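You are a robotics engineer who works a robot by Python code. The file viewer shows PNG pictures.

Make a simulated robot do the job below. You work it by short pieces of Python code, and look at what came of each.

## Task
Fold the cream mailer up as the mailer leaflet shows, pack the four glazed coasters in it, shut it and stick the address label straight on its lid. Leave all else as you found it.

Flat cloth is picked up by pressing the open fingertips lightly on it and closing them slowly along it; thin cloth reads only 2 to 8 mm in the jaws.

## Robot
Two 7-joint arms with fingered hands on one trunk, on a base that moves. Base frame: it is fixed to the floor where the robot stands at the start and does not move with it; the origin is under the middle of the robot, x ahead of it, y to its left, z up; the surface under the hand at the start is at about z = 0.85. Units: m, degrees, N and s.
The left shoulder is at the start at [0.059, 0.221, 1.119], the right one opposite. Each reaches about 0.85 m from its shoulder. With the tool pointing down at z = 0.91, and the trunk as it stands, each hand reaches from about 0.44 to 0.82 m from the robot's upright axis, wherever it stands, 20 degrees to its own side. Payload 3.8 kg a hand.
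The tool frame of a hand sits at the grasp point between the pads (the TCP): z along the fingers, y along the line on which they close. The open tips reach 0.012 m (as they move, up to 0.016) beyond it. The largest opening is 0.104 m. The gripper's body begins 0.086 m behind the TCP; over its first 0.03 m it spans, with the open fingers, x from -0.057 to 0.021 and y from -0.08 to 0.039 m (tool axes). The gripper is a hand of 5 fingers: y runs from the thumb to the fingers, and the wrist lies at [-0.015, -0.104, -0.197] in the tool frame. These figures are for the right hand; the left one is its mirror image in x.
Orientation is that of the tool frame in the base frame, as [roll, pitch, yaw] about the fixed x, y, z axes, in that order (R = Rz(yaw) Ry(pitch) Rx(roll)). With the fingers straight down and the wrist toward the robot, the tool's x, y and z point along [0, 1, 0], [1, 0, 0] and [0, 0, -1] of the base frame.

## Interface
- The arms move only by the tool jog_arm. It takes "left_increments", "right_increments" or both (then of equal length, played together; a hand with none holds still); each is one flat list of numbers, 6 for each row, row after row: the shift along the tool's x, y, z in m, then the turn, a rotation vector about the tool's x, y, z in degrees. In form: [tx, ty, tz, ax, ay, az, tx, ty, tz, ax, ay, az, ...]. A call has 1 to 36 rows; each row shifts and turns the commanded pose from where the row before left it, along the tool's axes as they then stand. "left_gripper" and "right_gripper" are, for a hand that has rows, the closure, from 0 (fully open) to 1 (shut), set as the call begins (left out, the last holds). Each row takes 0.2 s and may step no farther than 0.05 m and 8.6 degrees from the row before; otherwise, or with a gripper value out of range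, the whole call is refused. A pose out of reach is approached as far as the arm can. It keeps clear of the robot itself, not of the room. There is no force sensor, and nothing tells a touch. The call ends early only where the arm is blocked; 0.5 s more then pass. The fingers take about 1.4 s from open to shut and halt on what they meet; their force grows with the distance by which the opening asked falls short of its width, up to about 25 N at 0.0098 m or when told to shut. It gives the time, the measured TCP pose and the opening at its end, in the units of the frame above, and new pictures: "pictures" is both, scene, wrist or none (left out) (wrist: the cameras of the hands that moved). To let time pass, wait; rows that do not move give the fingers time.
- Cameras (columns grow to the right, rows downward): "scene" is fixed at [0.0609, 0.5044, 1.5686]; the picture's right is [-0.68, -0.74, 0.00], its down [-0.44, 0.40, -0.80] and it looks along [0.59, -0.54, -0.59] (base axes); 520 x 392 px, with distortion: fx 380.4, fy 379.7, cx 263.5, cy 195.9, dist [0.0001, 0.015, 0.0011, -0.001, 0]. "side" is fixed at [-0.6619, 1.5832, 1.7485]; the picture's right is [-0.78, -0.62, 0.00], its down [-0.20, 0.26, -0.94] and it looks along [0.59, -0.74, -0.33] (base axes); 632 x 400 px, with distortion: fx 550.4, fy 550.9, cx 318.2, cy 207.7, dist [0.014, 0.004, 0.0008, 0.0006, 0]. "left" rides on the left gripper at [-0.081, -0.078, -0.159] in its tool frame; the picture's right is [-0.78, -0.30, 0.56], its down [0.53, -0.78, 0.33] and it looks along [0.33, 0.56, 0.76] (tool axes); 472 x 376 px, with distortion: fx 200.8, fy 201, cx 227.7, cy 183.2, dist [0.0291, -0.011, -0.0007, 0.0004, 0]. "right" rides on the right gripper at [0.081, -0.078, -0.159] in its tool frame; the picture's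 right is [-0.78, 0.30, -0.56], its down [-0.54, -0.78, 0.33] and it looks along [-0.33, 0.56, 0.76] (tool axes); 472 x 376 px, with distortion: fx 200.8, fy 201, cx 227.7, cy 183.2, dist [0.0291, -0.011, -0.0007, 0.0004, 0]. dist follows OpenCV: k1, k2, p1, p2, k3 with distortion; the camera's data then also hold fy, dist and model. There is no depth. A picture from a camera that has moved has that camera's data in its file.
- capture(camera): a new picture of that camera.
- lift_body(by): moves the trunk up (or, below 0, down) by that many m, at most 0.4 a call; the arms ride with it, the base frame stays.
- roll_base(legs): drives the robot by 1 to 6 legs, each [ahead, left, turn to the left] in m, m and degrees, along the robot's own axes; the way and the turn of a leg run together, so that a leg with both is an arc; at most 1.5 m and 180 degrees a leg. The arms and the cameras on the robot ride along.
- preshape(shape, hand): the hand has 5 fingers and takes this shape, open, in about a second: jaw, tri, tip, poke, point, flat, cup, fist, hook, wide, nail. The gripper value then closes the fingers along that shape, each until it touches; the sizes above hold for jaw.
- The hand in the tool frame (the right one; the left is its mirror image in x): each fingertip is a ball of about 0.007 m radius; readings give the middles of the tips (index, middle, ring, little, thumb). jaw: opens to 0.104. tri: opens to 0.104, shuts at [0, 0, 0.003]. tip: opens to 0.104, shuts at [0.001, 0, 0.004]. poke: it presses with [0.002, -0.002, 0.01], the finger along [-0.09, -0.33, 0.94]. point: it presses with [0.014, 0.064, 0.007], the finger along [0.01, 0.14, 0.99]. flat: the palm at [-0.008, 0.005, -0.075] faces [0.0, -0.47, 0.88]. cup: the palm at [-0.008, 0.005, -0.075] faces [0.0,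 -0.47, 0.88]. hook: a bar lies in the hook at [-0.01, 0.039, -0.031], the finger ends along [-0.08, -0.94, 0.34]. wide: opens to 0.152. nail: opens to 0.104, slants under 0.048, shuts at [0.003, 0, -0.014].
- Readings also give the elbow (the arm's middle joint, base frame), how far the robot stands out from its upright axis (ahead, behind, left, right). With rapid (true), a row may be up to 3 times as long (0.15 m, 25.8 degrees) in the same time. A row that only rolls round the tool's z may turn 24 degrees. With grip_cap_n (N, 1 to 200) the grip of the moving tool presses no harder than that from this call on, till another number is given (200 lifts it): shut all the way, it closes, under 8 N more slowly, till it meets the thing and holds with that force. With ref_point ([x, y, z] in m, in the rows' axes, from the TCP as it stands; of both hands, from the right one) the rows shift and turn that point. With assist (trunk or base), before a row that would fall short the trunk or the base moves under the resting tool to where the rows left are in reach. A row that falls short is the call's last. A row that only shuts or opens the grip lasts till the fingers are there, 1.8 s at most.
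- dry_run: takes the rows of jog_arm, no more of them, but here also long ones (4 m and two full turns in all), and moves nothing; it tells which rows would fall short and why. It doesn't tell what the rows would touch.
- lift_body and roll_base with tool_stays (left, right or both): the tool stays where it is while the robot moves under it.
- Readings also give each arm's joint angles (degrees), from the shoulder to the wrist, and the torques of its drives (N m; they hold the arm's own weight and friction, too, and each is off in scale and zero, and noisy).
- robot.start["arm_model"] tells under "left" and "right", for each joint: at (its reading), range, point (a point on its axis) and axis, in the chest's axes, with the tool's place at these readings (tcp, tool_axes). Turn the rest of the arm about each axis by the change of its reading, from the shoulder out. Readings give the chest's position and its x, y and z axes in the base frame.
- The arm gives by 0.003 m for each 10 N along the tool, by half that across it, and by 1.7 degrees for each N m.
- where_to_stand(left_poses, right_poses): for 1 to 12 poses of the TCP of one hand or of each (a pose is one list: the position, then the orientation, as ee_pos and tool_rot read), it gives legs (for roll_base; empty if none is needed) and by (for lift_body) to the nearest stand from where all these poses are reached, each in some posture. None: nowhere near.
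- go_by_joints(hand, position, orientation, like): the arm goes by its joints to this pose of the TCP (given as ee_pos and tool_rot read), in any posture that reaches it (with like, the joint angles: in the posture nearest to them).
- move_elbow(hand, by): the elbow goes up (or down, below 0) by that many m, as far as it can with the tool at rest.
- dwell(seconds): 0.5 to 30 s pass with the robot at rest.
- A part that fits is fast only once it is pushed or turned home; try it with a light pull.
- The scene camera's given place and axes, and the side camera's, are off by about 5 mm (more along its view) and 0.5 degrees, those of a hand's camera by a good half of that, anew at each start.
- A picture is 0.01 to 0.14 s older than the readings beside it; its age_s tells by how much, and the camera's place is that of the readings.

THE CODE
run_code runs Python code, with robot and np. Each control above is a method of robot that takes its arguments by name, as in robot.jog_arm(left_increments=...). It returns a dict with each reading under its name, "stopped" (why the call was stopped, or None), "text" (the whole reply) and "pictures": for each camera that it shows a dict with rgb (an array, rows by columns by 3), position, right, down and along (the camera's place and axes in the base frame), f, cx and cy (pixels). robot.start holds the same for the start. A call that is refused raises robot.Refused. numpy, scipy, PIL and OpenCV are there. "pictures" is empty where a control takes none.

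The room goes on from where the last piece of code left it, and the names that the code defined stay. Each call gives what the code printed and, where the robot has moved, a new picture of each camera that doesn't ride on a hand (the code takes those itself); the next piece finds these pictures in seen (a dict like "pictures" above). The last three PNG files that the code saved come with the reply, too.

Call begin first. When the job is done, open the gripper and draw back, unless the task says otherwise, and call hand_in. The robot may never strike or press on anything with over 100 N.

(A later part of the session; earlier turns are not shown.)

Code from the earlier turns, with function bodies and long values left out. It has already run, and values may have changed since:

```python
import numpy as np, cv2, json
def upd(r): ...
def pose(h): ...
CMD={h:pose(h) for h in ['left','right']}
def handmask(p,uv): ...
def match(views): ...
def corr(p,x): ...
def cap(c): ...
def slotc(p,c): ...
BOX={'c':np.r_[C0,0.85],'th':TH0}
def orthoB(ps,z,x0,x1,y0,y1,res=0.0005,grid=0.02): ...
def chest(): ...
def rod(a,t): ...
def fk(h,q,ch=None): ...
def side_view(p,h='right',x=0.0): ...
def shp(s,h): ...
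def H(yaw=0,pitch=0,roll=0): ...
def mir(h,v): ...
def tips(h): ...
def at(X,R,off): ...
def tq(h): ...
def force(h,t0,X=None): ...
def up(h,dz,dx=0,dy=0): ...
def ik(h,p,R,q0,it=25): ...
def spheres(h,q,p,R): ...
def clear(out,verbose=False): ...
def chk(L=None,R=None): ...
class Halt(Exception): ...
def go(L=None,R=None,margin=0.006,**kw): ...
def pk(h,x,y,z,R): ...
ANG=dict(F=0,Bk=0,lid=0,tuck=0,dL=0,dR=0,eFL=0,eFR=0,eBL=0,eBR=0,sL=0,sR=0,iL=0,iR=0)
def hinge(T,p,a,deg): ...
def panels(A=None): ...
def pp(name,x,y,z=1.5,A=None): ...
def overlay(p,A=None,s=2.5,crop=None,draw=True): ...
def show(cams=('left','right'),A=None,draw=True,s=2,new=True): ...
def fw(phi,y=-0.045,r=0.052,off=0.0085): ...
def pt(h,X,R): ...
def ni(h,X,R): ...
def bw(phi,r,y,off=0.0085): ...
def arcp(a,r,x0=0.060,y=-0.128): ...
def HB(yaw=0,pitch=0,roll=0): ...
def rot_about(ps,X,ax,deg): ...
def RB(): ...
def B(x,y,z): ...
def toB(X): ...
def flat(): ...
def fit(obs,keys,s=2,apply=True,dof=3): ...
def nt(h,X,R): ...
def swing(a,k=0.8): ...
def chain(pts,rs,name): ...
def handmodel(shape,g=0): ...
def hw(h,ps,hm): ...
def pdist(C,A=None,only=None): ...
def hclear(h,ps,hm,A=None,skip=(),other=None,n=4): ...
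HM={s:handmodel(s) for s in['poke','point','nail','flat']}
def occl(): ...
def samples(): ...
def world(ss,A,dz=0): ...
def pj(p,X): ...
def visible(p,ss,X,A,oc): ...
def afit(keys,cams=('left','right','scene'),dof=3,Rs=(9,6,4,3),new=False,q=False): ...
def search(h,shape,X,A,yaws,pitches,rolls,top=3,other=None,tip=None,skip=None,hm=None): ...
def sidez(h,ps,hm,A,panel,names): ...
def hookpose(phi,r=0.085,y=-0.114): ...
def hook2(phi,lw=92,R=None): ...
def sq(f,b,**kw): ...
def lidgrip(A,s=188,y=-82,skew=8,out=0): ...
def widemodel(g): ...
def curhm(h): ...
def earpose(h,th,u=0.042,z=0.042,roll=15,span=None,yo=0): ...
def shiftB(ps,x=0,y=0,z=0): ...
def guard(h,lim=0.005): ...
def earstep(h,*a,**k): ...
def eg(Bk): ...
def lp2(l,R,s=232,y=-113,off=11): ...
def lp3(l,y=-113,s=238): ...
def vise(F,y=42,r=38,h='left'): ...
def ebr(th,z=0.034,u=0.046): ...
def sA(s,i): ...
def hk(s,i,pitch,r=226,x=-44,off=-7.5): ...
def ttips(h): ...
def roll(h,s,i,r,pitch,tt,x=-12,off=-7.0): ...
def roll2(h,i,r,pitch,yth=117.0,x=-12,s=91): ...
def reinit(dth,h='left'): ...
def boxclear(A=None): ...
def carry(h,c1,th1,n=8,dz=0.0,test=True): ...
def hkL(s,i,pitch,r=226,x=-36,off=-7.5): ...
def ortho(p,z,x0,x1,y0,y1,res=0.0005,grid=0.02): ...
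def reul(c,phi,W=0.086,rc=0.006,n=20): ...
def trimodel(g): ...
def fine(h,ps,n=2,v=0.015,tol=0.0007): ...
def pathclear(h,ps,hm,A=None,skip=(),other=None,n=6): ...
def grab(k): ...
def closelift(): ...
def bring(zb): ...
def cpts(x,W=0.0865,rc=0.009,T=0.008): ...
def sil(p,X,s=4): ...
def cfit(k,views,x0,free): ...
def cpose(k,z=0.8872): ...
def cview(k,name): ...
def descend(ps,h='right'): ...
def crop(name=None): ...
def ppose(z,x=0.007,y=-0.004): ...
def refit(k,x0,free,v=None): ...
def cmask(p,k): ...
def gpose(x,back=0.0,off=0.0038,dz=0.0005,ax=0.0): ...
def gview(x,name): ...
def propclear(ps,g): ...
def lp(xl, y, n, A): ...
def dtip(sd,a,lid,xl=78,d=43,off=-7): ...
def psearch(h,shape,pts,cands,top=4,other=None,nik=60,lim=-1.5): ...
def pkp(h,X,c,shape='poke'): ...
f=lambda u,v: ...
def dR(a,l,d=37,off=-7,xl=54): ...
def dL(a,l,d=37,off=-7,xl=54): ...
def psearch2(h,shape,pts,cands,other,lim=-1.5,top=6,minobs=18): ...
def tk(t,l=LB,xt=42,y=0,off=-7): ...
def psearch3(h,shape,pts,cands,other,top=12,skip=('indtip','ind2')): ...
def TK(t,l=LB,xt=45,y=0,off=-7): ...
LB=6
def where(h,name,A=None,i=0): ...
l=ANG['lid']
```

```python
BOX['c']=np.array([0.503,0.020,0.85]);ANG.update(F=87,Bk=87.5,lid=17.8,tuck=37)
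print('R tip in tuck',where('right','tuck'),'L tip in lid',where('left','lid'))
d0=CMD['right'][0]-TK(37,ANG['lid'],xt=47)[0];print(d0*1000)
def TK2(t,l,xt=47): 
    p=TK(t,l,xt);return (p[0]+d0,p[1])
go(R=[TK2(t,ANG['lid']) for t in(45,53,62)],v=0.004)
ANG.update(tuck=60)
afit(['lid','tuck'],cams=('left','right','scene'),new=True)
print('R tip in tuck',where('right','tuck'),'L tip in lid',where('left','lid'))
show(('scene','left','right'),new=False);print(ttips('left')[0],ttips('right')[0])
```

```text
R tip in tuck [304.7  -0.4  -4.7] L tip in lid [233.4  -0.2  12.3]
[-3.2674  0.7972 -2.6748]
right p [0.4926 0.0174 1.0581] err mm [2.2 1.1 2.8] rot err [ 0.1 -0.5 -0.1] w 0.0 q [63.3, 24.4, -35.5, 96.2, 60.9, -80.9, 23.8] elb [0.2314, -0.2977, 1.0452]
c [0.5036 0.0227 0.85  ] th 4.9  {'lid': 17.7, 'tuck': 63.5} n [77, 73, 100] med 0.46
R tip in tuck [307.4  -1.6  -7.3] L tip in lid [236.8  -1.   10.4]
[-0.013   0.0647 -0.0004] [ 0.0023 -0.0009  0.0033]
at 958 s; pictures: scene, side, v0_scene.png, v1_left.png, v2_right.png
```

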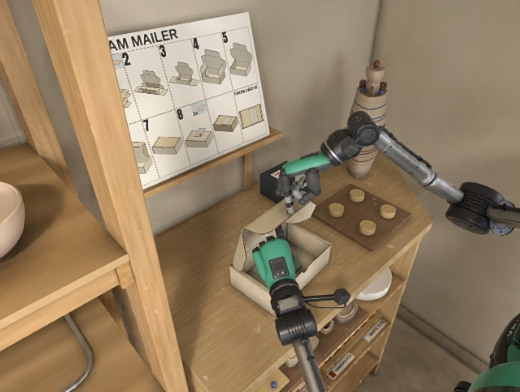

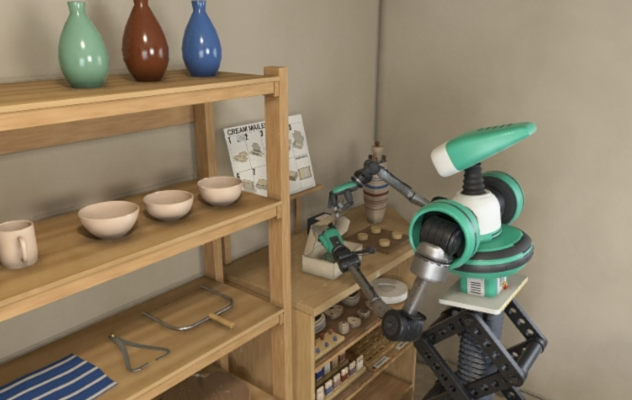

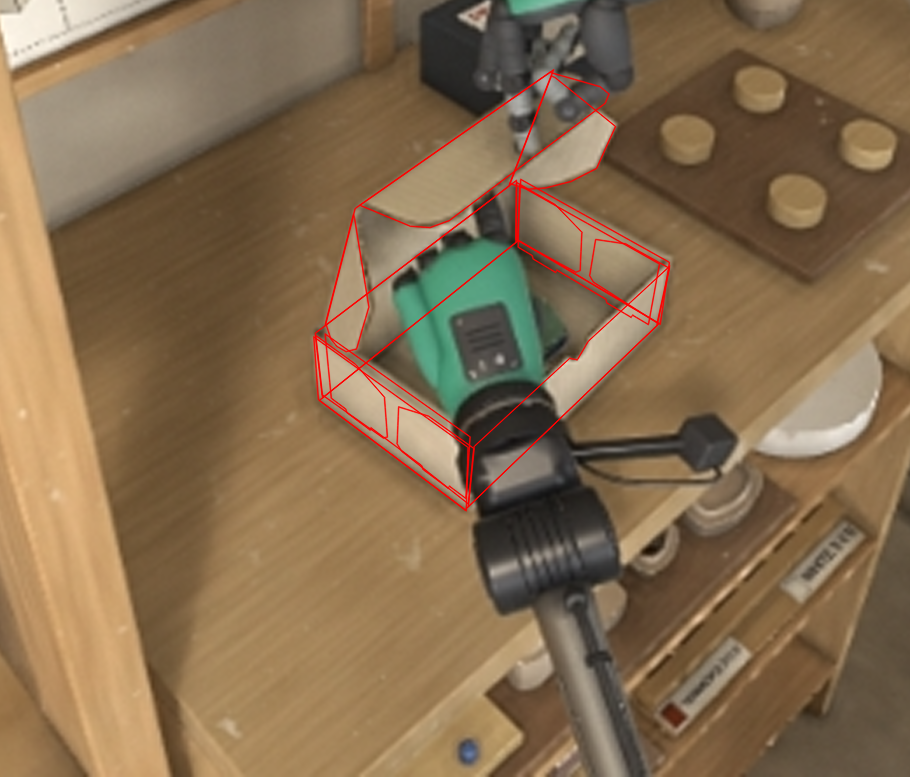

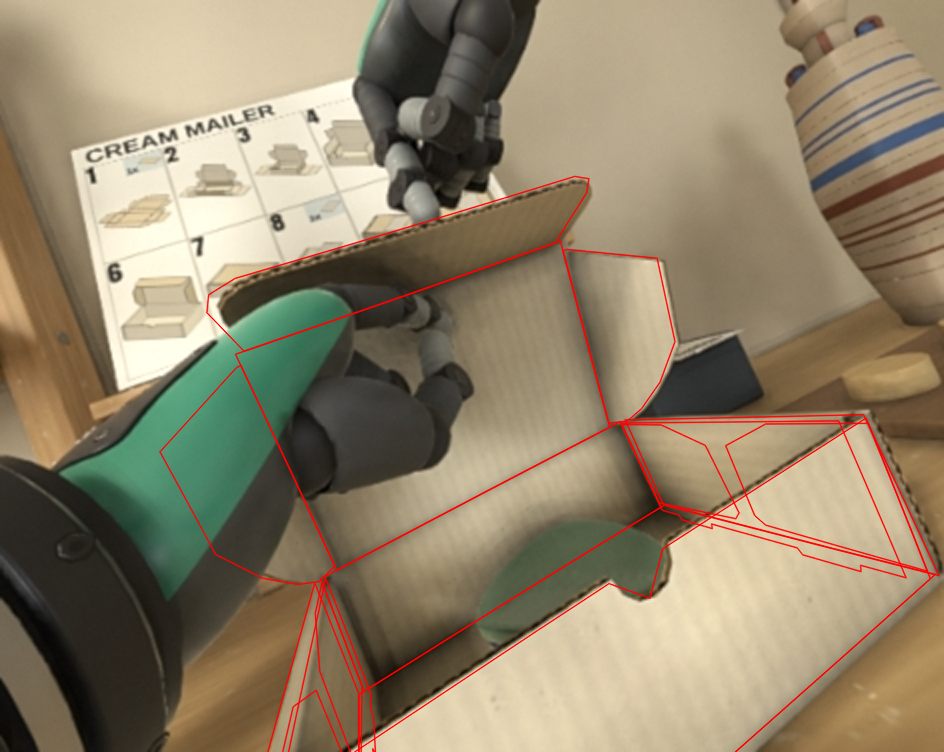

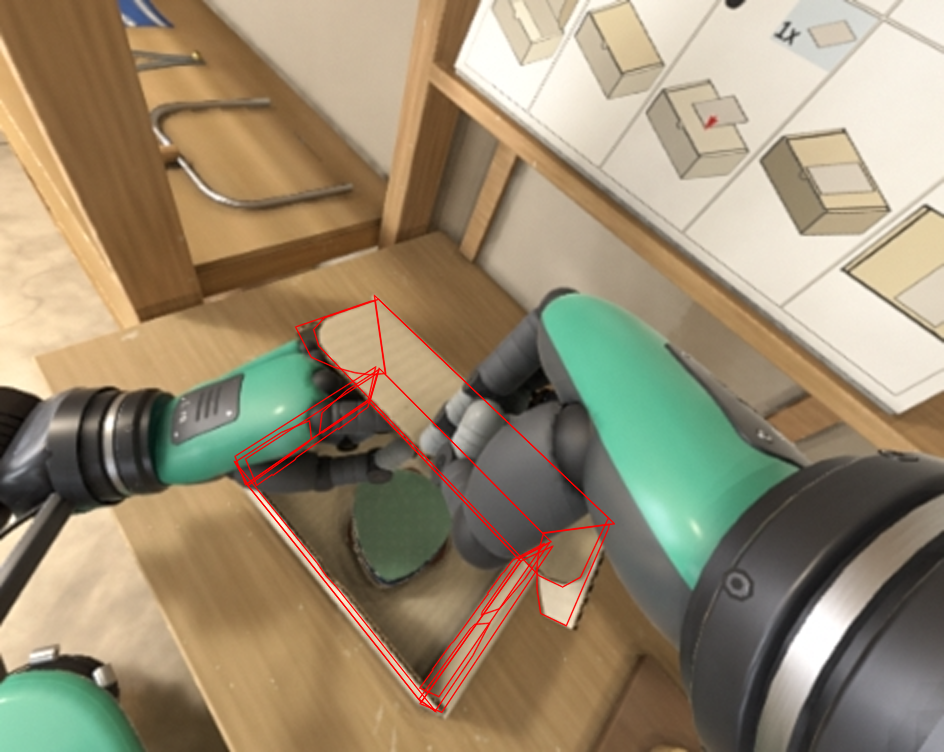

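```python
pl=(CMD['left'][0]+RB()@np.array([-0.018,0.004,-0.008]),CMD['left'][1])
print(hclear('left',pl,HM['point'],{'tuck':75},(),None,5))
go(L=pl,v=0.004,q=True)
go(R=[TK2(t,ANG['lid']-1,xt=46) for t in(68,75)],v=0.004)
ANG.update(tuck=75)
afit(['lid','tuck'],cams=('left','right','scene'),new=True)
print('R tip in tuck',where('right','tuck'),'L tip in lid',where('left','lid'))
show(('scene','left','right'),new=False);print(ttips('left')[0],ttips('right')[0])
```

```text
[(11.9, 'tuck', 'ind0'), (17.2, 'lid', 'indtip'), (19.4, 'dL', 'palm'), (40.5, 'sL', 'palm'), (41.4, 'F', 'palm')]
right p [0.493  0.0204 1.0494] err mm [1.5 1.5 3. ] rot err [ 0.2 -0.4 -0.3] w 0.0 q [62.5, 24.3, -35.9, 96.1, 60.4, -80.1, 23.6] elb [0.2285, -0.2966, 1.0399]
c [0.5054 0.0214 0.85  ] th 4.4  {'lid': 19.4, 'tuck': 70.4} n [79, 71, 98] med 0.51
R tip in tuck [301.    3.1  -7.8] L tip in lid [236.3   4.3  29. ]
[-0.0141  0.0624 -0.0008] [0.0021 0.0007 0.003 ]
at 961 s; pictures: scene, side, v0_scene.png, v1_left.png, v2_right.png
```

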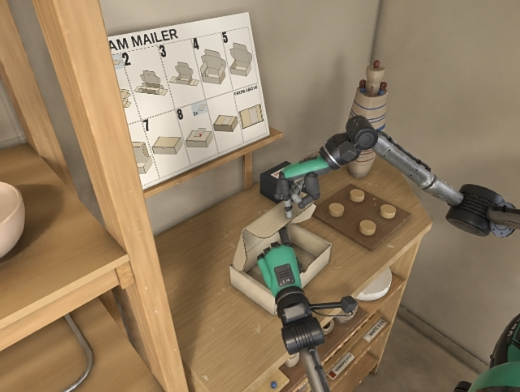

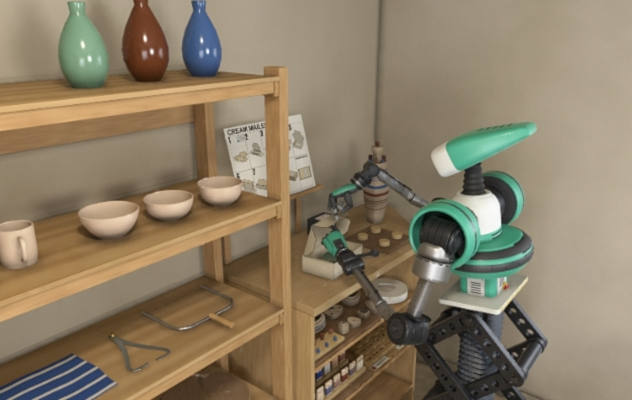

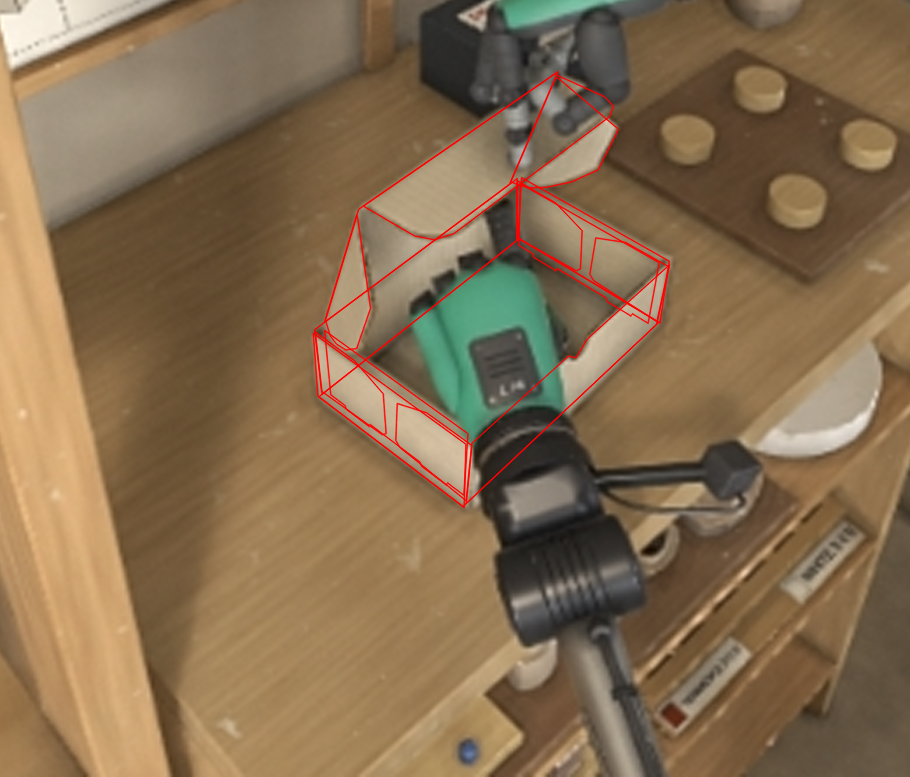

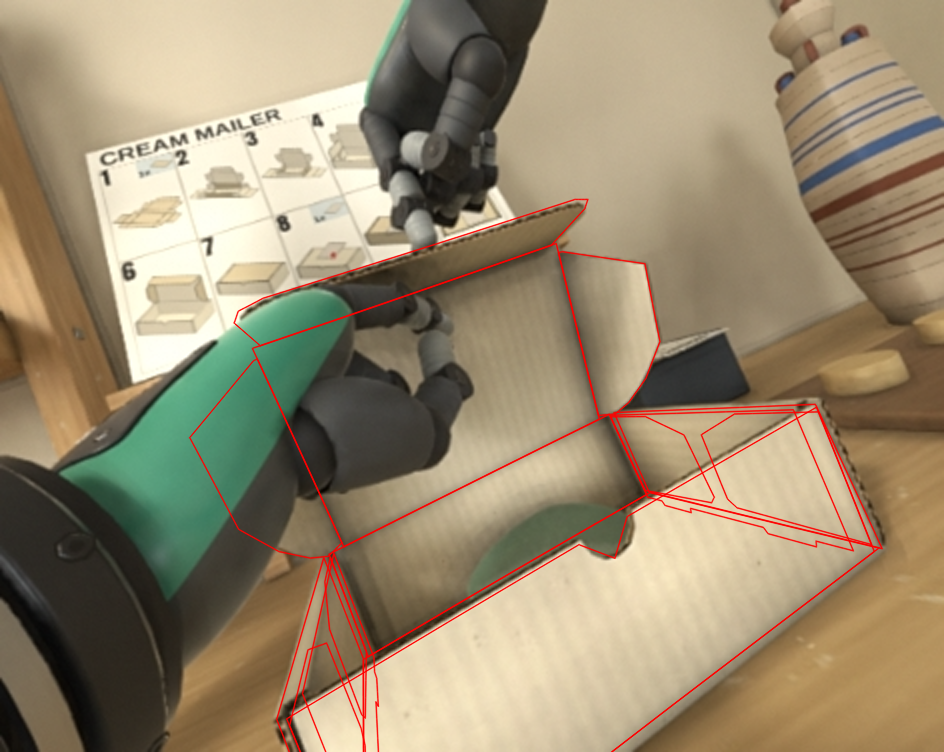

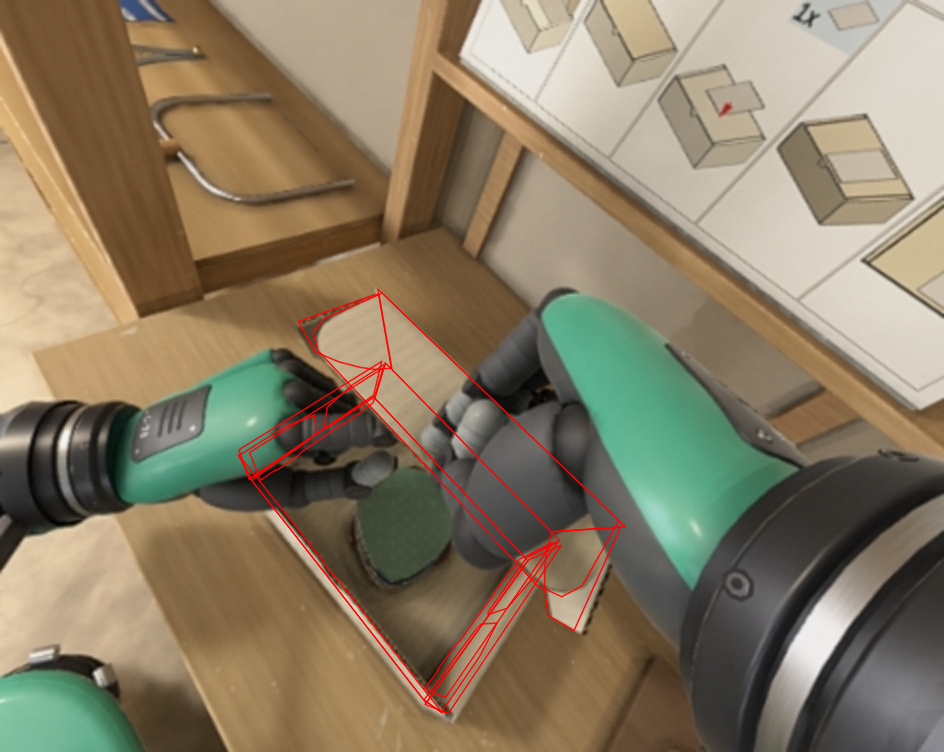

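```python
p=CMD['left'];pl=[(p[0]+RB()@np.array([-0.03,0.012,-0.006]),p[1]),(p[0]+RB()@np.array([-0.065,0.035,-0.004]),p[1])]
print(pathclear('left',pl,HM['point']),hclear('left',pl[-1],HM['point'],{'tuck':95}),chk(pl,None))
go(L=pl,v=0.012)
d0=CMD['right'][0]-TK(70.4,19.4,xt=46)[0];print(d0*1000)
go(R=[TK2(t,l,xt=46) for t,l in((77,18),(84,17),(91,16))],v=0.004)
ANG.update(tuck=88,lid=17)
afit(['lid','tuck'],cams=('left','right','scene'),new=True)
print('R tip in tuck',where('right','tuck'))
show(('scene','left','right'),new=False)
```

```text
{} {'left': array([ -2.,  23., -20., 122.,  32.,  -8.,  -3.])}
[(15.7, 'tuck', 'ind0'), (20.7, 'lid', 'indtip'), (25.3, 'dL', 'lit0'), (33.7, 'iL', 'lit2')] [(22.6, 'tuck', 'indtip'), (39.5, 'F', 'lit2'), (39.5, 'sL', 'lit2'), (41.4, 'eFL', 'lit2')] {'left shelf': (0.149, 0, 'wrist'), 'left ledge': (0.24, 0, 'palm'), 'left leaflet': (0.264, 0, 'palm'), 'left beam': (0.323, 0, 'palm'), 'left wall': (0.35, 0, 'palm'), 'left table': (0.068, 0, 'wrist'), 'left disp': (0.32, 0, 'palm'), 'left vase': (0.516, 0, 'palm'), 'left coasters': (0.292, 0, 'cam'), 'arms': (0.132, 0, 'palm-palm')}
left p [0.4263 0.0753 0.9488] err mm [ 0.7 -0.1 -0.6] rot err [-0.2  0.   0.2] w 0.0959 q [-2.2, 23.0, -20.3, 121.9, 31.6, -7.5, -2.4] elb [-0.0534, 0.3416, 0.8996]
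[ 0.4271  2.4401 -2.5739]
right p [0.4984 0.0203 1.0388] err mm [0.7 0.9 4.3] rot err [ 0.2 -0.4  0.3] w 0.0 q [61.7, 24.1, -36.3, 94.9, 60.0, -78.7, 22.4] elb [0.2244, -0.2965, 1.0368]
c [0.5045 0.0198 0.85  ] th 5.3  {'lid': 15.9, 'tuck': 91.7} n [96, 85, 95] med 0.44
R tip in tuck [298.5   4.4  -7.3]
at 965 s; pictures: scene, side, v0_scene.png, v1_left.png, v2_right.png
```

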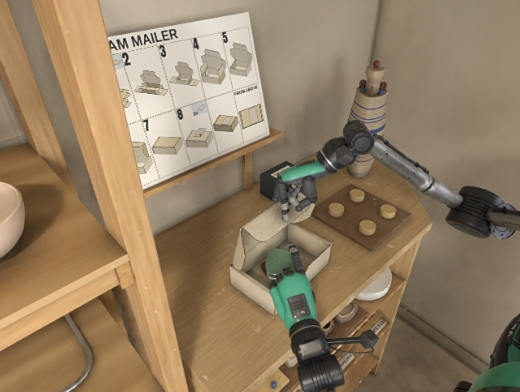

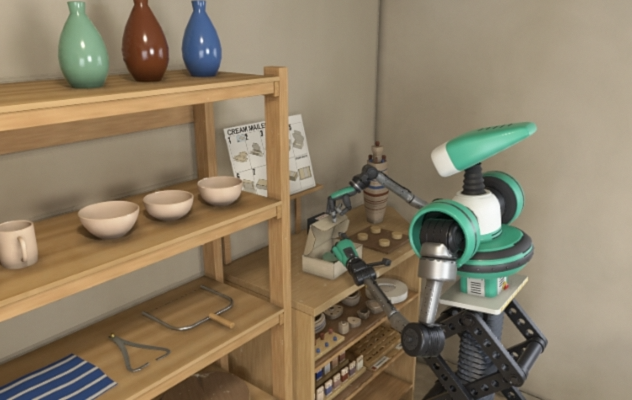

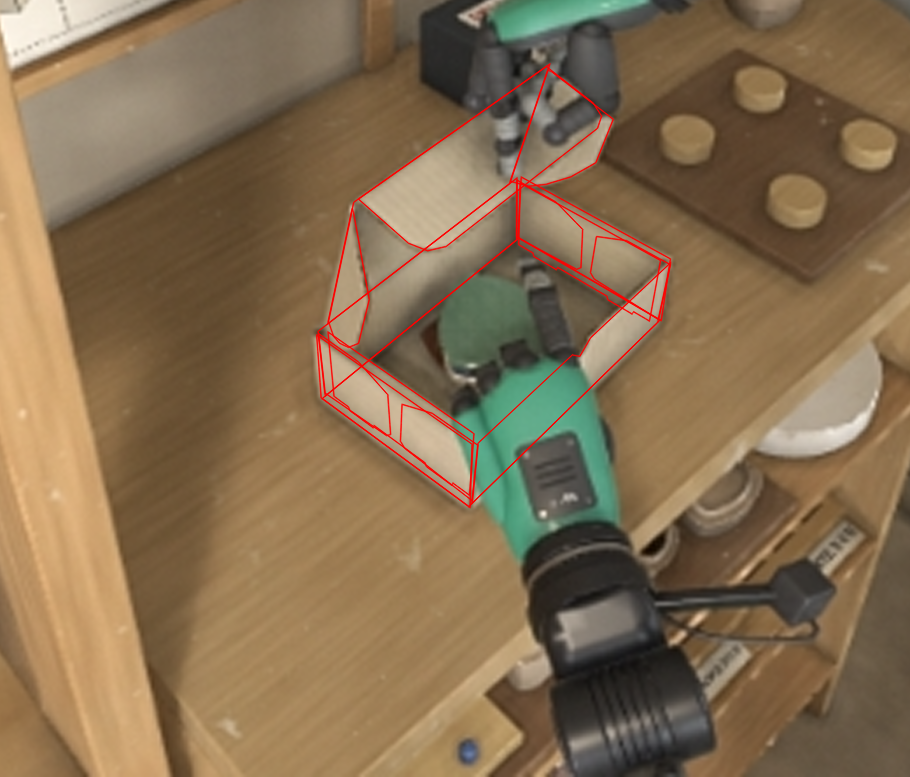

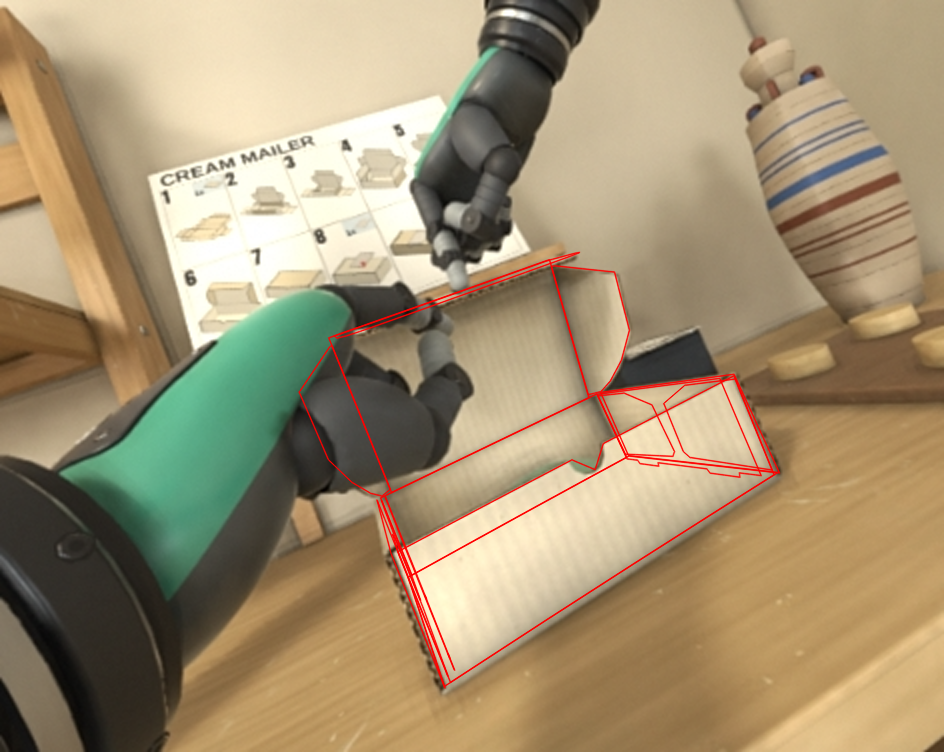

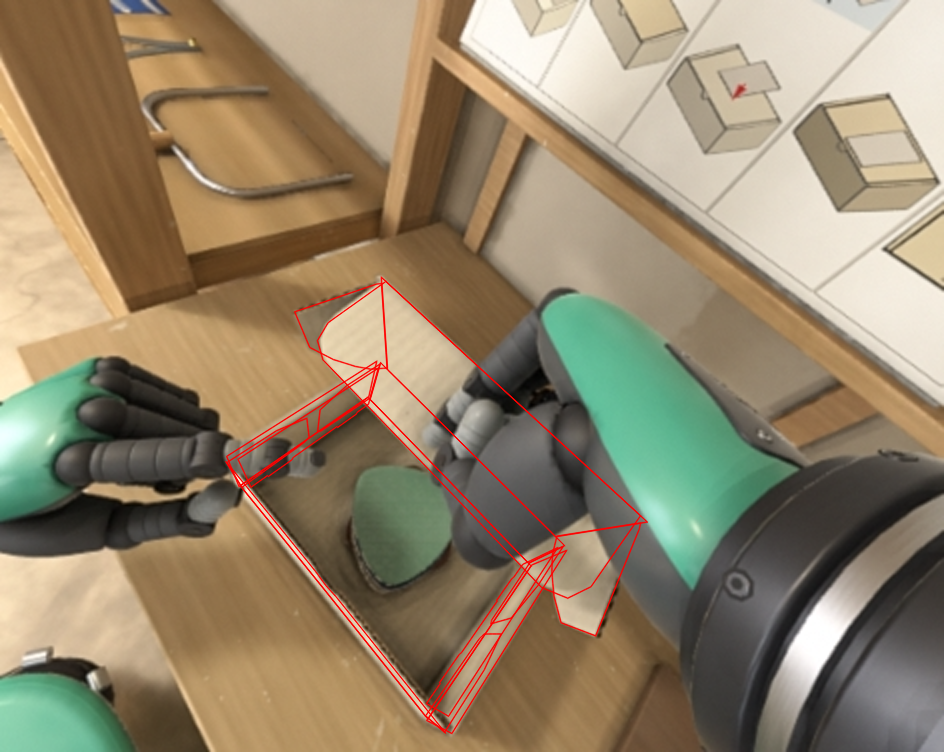

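```python
upd(robot.dwell(seconds=3))
path=[TK2(t,l,xt=44) for t,l in((84,13),(76,8),(68,2))]
go(R=path,v=0.006,q=True)
go(R=up('right',0.03),v=0.01)
ANG.update(tuck=66,lid=-2)
afit(['lid','tuck','dL','dR'],cams=('left','right','scene'),new=True)
show(('scene','left','right'),new=False)
```

```text
right p [0.5373 0.0229 1.0954] err mm [ 0.3  1.5 -0.6] rot err [ 0.1 -0.3 -0.2] w 0.0 q [73.1, 18.3, -35.5, 80.5, 62.4, -82.1, 17.5] elb [0.2542, -0.2677, 1.0832]
c [0.5043 0.0203 0.85  ] th 5.7  {'lid': 4.1, 'tuck': 65.9, 'dL': 54.6, 'dR': 70.1} n [99, 102, 110] med 0.52
at 972 s; pictures: scene, side, v0_scene.png, v1_left.png, v2_right.png
```

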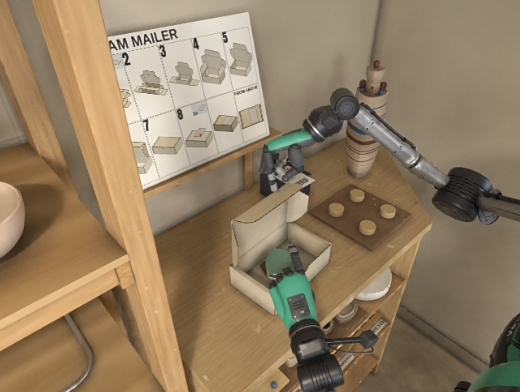

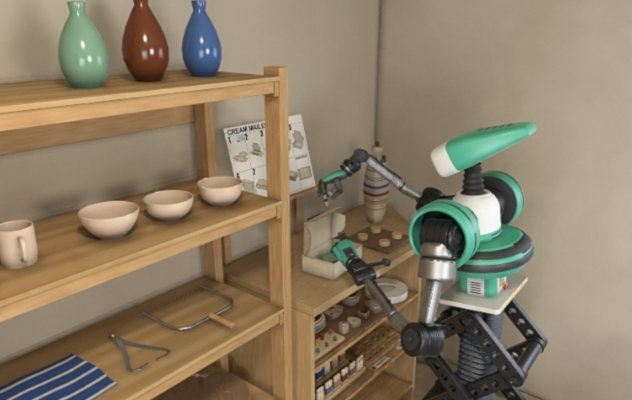

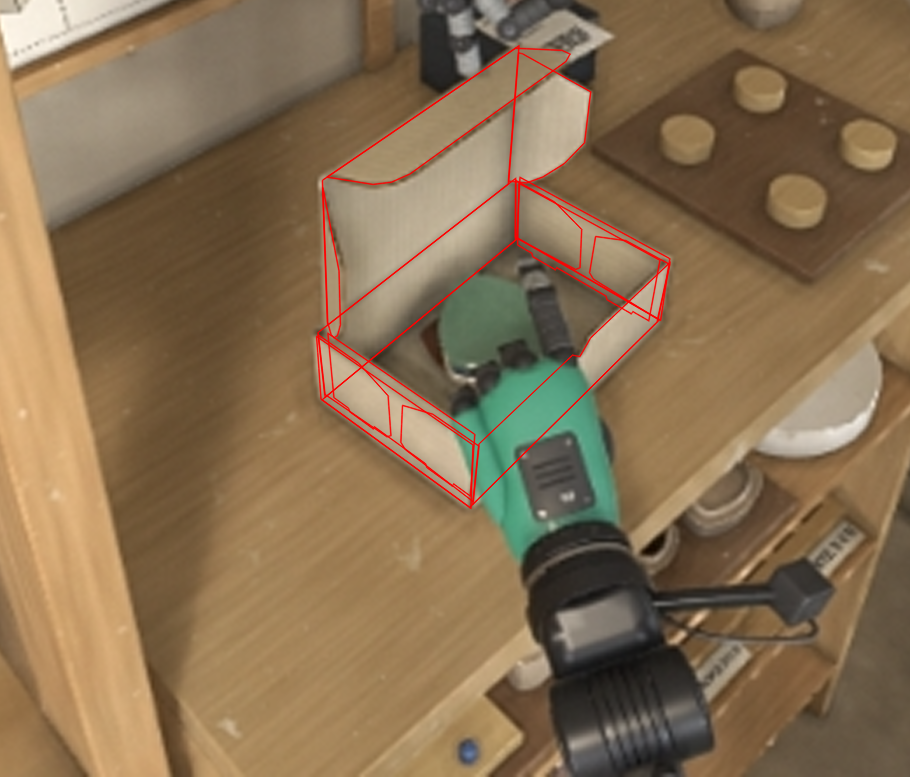

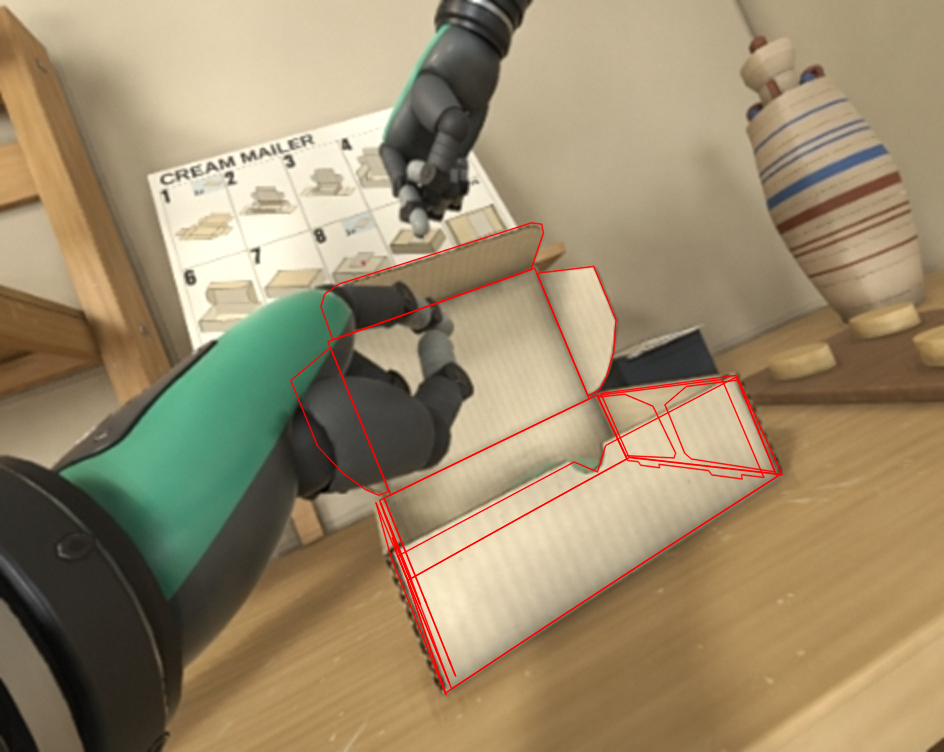

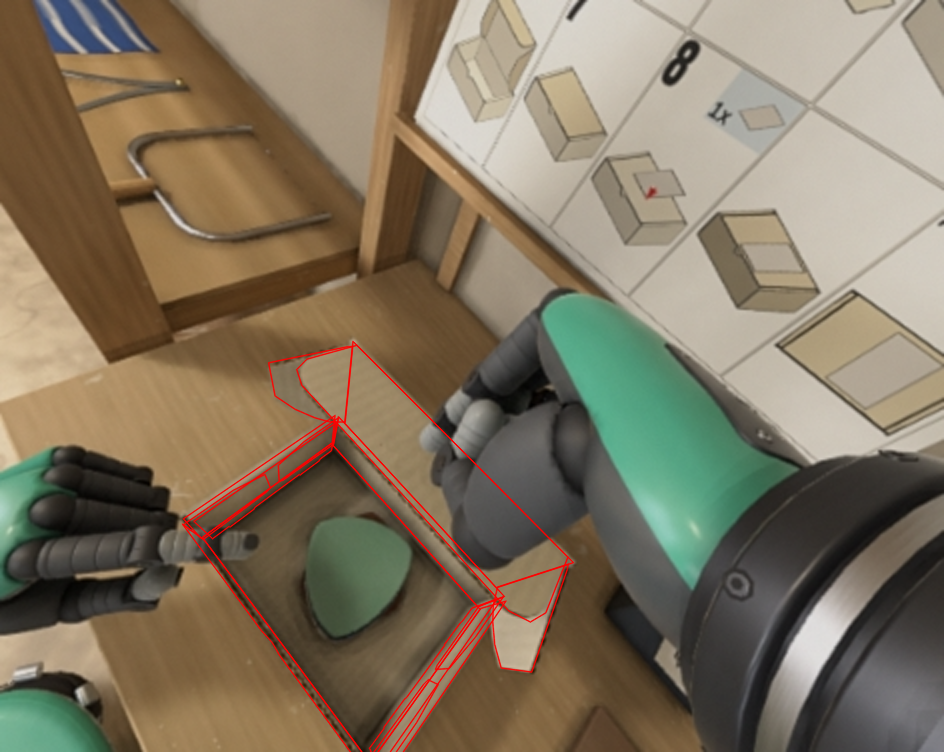

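```python
BOX['th']=5.3
XL,DD=92,32
def dpts(sd):
    a0=55 if sd=='L' else 70
    o=[]
    for a,l in((a0,4),(88,4),(88,30),(88,58)):
        X,A=dtip(sd,a,l,xl=XL,d=DD,off=-7);o.append((X,A))
    return o
cl=[(y,p,r) for y in(-15,-30,-45,-60) for p in(10,25,40,55) for r in(-50,-35,-20,0)]
psearch3('left','poke',dpts('L'),cl,None,top=12)
cr=[(-y,p,-r) for y,p,r in cl]
psearch3('right','poke',dpts('R'),cr,None,top=12)
print(H(0,0,30)[:,2])
```

```text
poke (-45, 55, -50) (4.0, 'dL', 'th2') 4.0 10.2 [([31, 41, -27, 97, 108, -17, -10], np.float64(0.0)), ([37, 58, -58, 106, 66, 14, 41], np.float64(0.0))]
poke (-45, 55, -35) (3.8, 'dL', 'th2') 3.1 12.6 [([67, 59, -78, 98, 66, 13, 42], np.float64(0.0)), ([34, 58, -54, 107, 64, 12, 28], np.float64(0.0))]
poke (-15, 10, -35) (3.8, 'dL', 'th2') 1.7 21.6 [([42, 17, -9, 97, 47, -76, 22], np.float64(0.0)), ([23, 16, -8, 112, 42, -72, 23], np.float64(0.0))]
poke (-45, 55, -20) (3.8, 'dL', 'th2') 1.5 17.0 [([65, 60, -76, 100, 65, 12, 28], np.float64(0.0)), ([31, 57, -49, 109, 58, 9, 17], np.float64(0.0))]
poke (-30, 25, -35) (2.0, 'dL', 'th2') 1.8 2.2 [([38, 28, -16, 97, 64, -57, 13], np.float64(0.0)), ([20, 30, -14, 111, 59, -50, 15], np.float64(0.0))]
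poke (-30, 40, -50) (1.6, 'dL', 'th2') 1.6 22.7 [([26, 26, -12, 102, 64, -38, 21], np.float64(0.0)), ([9, 29, -13, 112, 62, -28, 20], np.float64(0.0))]
poke (-30, 55, -35) (1.4, 'dL', 'th2') 1.4 64.1 [([17, 19, -10, 108, 45, -25, 14], np.float64(0.0)), ([1, 20, -12, 116, 44, -15, 11], np.float64(0.0))]
poke (-15, 55, -35) (1.3, 'dL', 'th2') 1.3 69.4 [([11, -12, 0, 114, 19, -30, 7], np.float64(0.0)), ([-7, -9, -6, 119, 24, -18, 2], np.float64(0.0))]
poke (-30, 55, -50) (1.3, 'dL', 'th2') 1.3 56.4 [([16, 14, -7, 107, 49, -27, 21], np.float64(0.0)), ([0, 17, -11, 114, 50, -15, 17], np.float64(0.0))]
poke (-30, 55, -20) (1.6, 'dL', 'th2') 0.9 68.8 [([18, 22, -12, 110, 41, -24, 6], np.float64(0.0)), ([2, 22, -14, 117, 37, -14, 4], np.float64(0.0))]
poke (-15, 55, -50) (1.1, 'dL', 'th2') 1.1 58.2 [([10, -16, 2, 113, 23, -31, 14], np.float64(0.0)), ([-7, -12, -4, 118, 31, -18, 8], np.float64(0.0))]
poke (-15, 10, -20) (1.9, 'dL', 'ind1') 0.3 60.9 [([44, 11, -11, 99, 31, -84, 17], np.float64(0.0)), ([25, 9, -10, 115, 25, -81, 17], np.float64(0.0))]
poke (45, 55, 50) (8.9, 'dR', 'th2') 4.4 12.2 [([28, 24, -6, 88, 98, -44, -16], np.float64(0.0)), ([12, 22, -2, 97, 102, -43, -25], np.float64(0.0))]
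poke (60, 55, 50) (11.5, 'coasters', 'flange') 3.8 11.5 [([40, 21, -5, 70, 106, -64, -26], np.float64(0.0)), ([24, 23, -4, 82, 110, -61, -31], np.float64(0.0))]
poke (45, 40, 50) (12.1, 'dR', 'th2') 3.4 35.7 [([40, 25, -9, 78, 96, -61, -13], np.float64(0.0)), ([23, 28, -7, 90, 100, -55, -17], np.float64(0.0))]
poke (45, 55, 35) (8.4, 'dR', 'th2') 3.4 20.6 [([29, 26, -8, 89, 100, -43, -29], np.float64(0.0)), ([12, 24, -3, 98, 103, -42, -38], np.float64(0.0))]
poke (30, 25, 50) (10.1, 'dR', 'th2') 3.1 53.5 [([42, 28, -13, 82, 86, -61, 2], np.float64(0.0)), ([24, 33, -11, 95, 89, -54, 0], np.float64(0.0))]
poke (60, 55, 35) (11.5, 'dR', 'ind1') 3.1 19.8 [([40, 22, -6, 72, 107, -64, -40], np.float64(0.0)), ([24, 24, -5, 84, 111, -60, -45], np.float64(0.0))]
poke (15, 10, 50) (9.8, 'dR', 'th2') 3.0 60.1 [([45, 30, -16, 84, 79, -65, 16], np.float64(0.0)), ([27, 35, -14, 98, 80, -57, 16], np.float64(0.0))]
poke (60, 40, 50) (9.7, 'dR', 'ind1') 2.5 35.7 [([54, 22, -12, 55, 103, -78, -26], np.float64(0.0)), ([36, 25, -10, 73, 106, -74, -27], np.float64(0.0))]
poke (45, 40, 35) (9.0, 'dR', 'ind1') 2.3 54.4 [([40, 28, -12, 83, 94, -57, -21], np.float64(0.0)), ([22, 32, -10, 95, 97, -50, -25], np.float64(0.0))]
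poke (30, 40, 50) (6.2, 'dR', 'th2') 4.0 35.7 [([30, 29, -10, 94, 82, -43, 5], np.float64(0.0)), ([13, 33, -9, 104, 88, -35, -1], np.float64(0.0))]
poke (60, 55, 20) (8.4, 'dR', 'ind1') 2.2 27.1 [([40, 23, -7, 74, 108, -63, -54], np.float64(0.0)), ([23, 25, -6, 86, 112, -59, -59], np.float64(0.0))]
poke (45, 25, 50) (8.5, 'dR', 'ind1') 2.1 53.5 [([54, 24, -15, 62, 95, -76, -14], np.float64(0.0)), ([36, 29, -13, 80, 98, -70, -15], np.float64(0.0))]
[ 0.     0.5   -0.866]
at 972 s; pictures: none, as the robot has not moved
```

```python
cL=(-28,42,-45);cR=(32,32,48)
def DL(a,l,off=-7,xl=None,d=None): return pkp('left',dtip('L',a,l,xl=xl or XL,d=d or DD,off=off)[0],cL)
def DR(a,l,off=-7,xl=None,d=None): return pkp('right',dtip('R',a,l,xl=xl or XL,d=d or DD,off=off)[0],cR)
tL=DL(55,4,-22);tR=DR(70,4,-22)
pl=[(np.array([0.44,0.13,0.98]),HB(-32,55,-20)),(np.array([0.47,0.185,1.0]),HB(*cL))]
pr=[(np.array([0.53,-0.10,1.11]),HB(30,18,32)),(np.array([0.53,-0.15,1.05]),HB(*cR))]
print(pathclear('left',pl,HM['point']));print(pathclear('right',pr,HM['poke']));print(chk(pl,pr))
print(tL[0],tR[0])
for l in(4,30,58): print(l,hclear('left',DL(88,l),HM['poke'],{'lid':l,'dL':88,'dR':88},('indtip','ind2'),('right',DR(88,l),HM['poke']),5))
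```

```text
[(18.6, 'dL', 'indtip'), (36.0, 'tuck', 'indtip'), (43.0, 'shelf', 'palm'), (43.7, 'F', 'ring2')]
[(28.7, 'tuck', 'indtip'), (55.0, 'dR', 'indtip'), (57.1, 'lid', 'indtip')]
{} {'left': array([  9.,  30.,  -2., 118.,  61., -37.,  21.]), 'right': array([ 36.,  32.,  -2.,  92.,  88., -63.,   4.])}
{'left shelf': (0.046, 11, 'palm'), 'left ledge': (0.221, 11, 'palm'), 'left leaflet': (0.245, 11, 'palm'), 'left beam': (0.308, 11, 'palm'), 'left wall': (0.338, 11, 'palm'), 'left table': (0.088, 0, 'flange'), 'left disp': (0.378, 0, 'palm'), 'left vase': (0.564, 0, 'palm'), 'left coasters': (0.327, 0, 'palm'), 'right shelf': (0.341, 0, 'palm'), 'right ledge': (0.108, 0, 'palm'), 'right leaflet': (0.117, 0, 'palm'), 'right beam': (0.2, 0, 'palm'), 'right wall': (0.222, 0, 'palm'), 'right table': (0.153, 11, 'fore'), 'right disp': (0.147, 11, 'palm'), 'right vase': (0.128, 10, 'wrist'), 'right coasters': (0.139, 11, 'fore'), 'arms': (0.24, 0, 'palm-palm')}
[0.5427 0.1618 1.0046] [ 0.5592 -0.1085  1.0046]
4 [(11.4, 'dL', 'th2'), (27.6, 'lid', 'ind1'), (31.0, 'tuck', 'ind1'), (56.4, 'shelf', 'flange'), (93.0, 'sL', 'th2')]
30 [(12.9, 'dL', 'th2'), (22.8, 'lid', 'ind1'), (31.0, 'tuck', 'ind1'), (69.0, 'sL', 'th2'), (69.5, 'iL', 'th2')]
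58 [(13.3, 'dL', 'ind1'), (19.8, 'lid', 'ind1'), (23.0, 'tuck', 'th2'), (28.6, 'sL', 'th2'), (30.2, 'iL', 'th2')]
at 972 s; pictures: none, as the robot has not moved
```

```python
go(L=pl,R=pr,v=0.02)
shp('poke','left')
pl=[(np.array([0.51,0.178,1.004]),HB(*cL)),tL];pr=[tR,tR]
print(pathclear('left',pl,HM['poke']));print(pathclear('right',pr,HM['poke']));print(chk(pl,pr))
afit(['lid','tuck','dL','dR'],cams=('left','right','scene'),new=True)
show(('scene','left','right'),new=False)
```

```text
left p [0.4699 0.1846 0.9988] err mm [-0.1 -0.4 -1.2] rot err [-0.2  0.1 -0.1] w 0.0959 q [9.0, 28.8, -1.0, 118.3, 60.7, -38.1, 20.4] elb [0.0005, 0.3817, 0.9186]
right p [ 0.5307 -0.15    1.0501] err mm [0.7 0.  0.1] rot err [-0.  -0.1 -0.3] w 0.0 q [35.6, 32.5, -2.2, 92.1, 87.3, -63.0, 4.0] elb [0.1351, -0.353, 0.9742]
[(8.5, 'dL', 'th2'), (22.7, 'shelf', 'flange')]
[(15.1, 'dR', 'indtip'), (31.8, 'lid', 'indtip'), (54.9, 'tuck', 'indtip')]
{'left shelf': (0.006, 5, 'wrist')} {'left': array([ 25.,  24.,  -9., 103.,  58., -38.,  19.]), 'right': array([ 38.,  26.,  -8.,  84.,  84., -58.,  -2.])}
{'left shelf': (0.006, 5, 'wrist'), 'left ledge': (0.151, 5, 'palm'), 'left leaflet': (0.175, 5, 'palm'), 'left beam': (0.236, 5, 'palm'), 'left wall': (0.265, 5, 'palm'), 'left table': (0.134, 5, 'fore'), 'left disp': (0.405, 5, 'palm'), 'left vase': (0.628, 5, 'palm'), 'left coasters': (0.438, 5, 'palm'), 'right shelf': (0.495, 3, 'palm'), 'right ledge': (0.106, 3, 'palm'), 'right leaflet': (0.134, 3, 'palm'), 'right beam': (0.186, 3, 'palm'), 'right wall': (0.213, 3, 'palm'), 'right table': (0.122, 3, 'fore'), 'right disp': (0.093, 3, 'palm'), 'right vase': (0.126, 1, 'wrist'), 'right coasters': (0.103, 3, 'fore'), 'arms': (0.356, 5, 'palm-palm')}
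c [0.5029 0.0219 0.85  ] th 5.6  {'lid': 4.2, 'tuck': 65.1, 'dL': 57.9, 'dR': 68.5} n [121, 140, 106] med 0.50
at 977 s; pictures: scene, side, v0_scene.png, v1_left.png, v2_right.png
```

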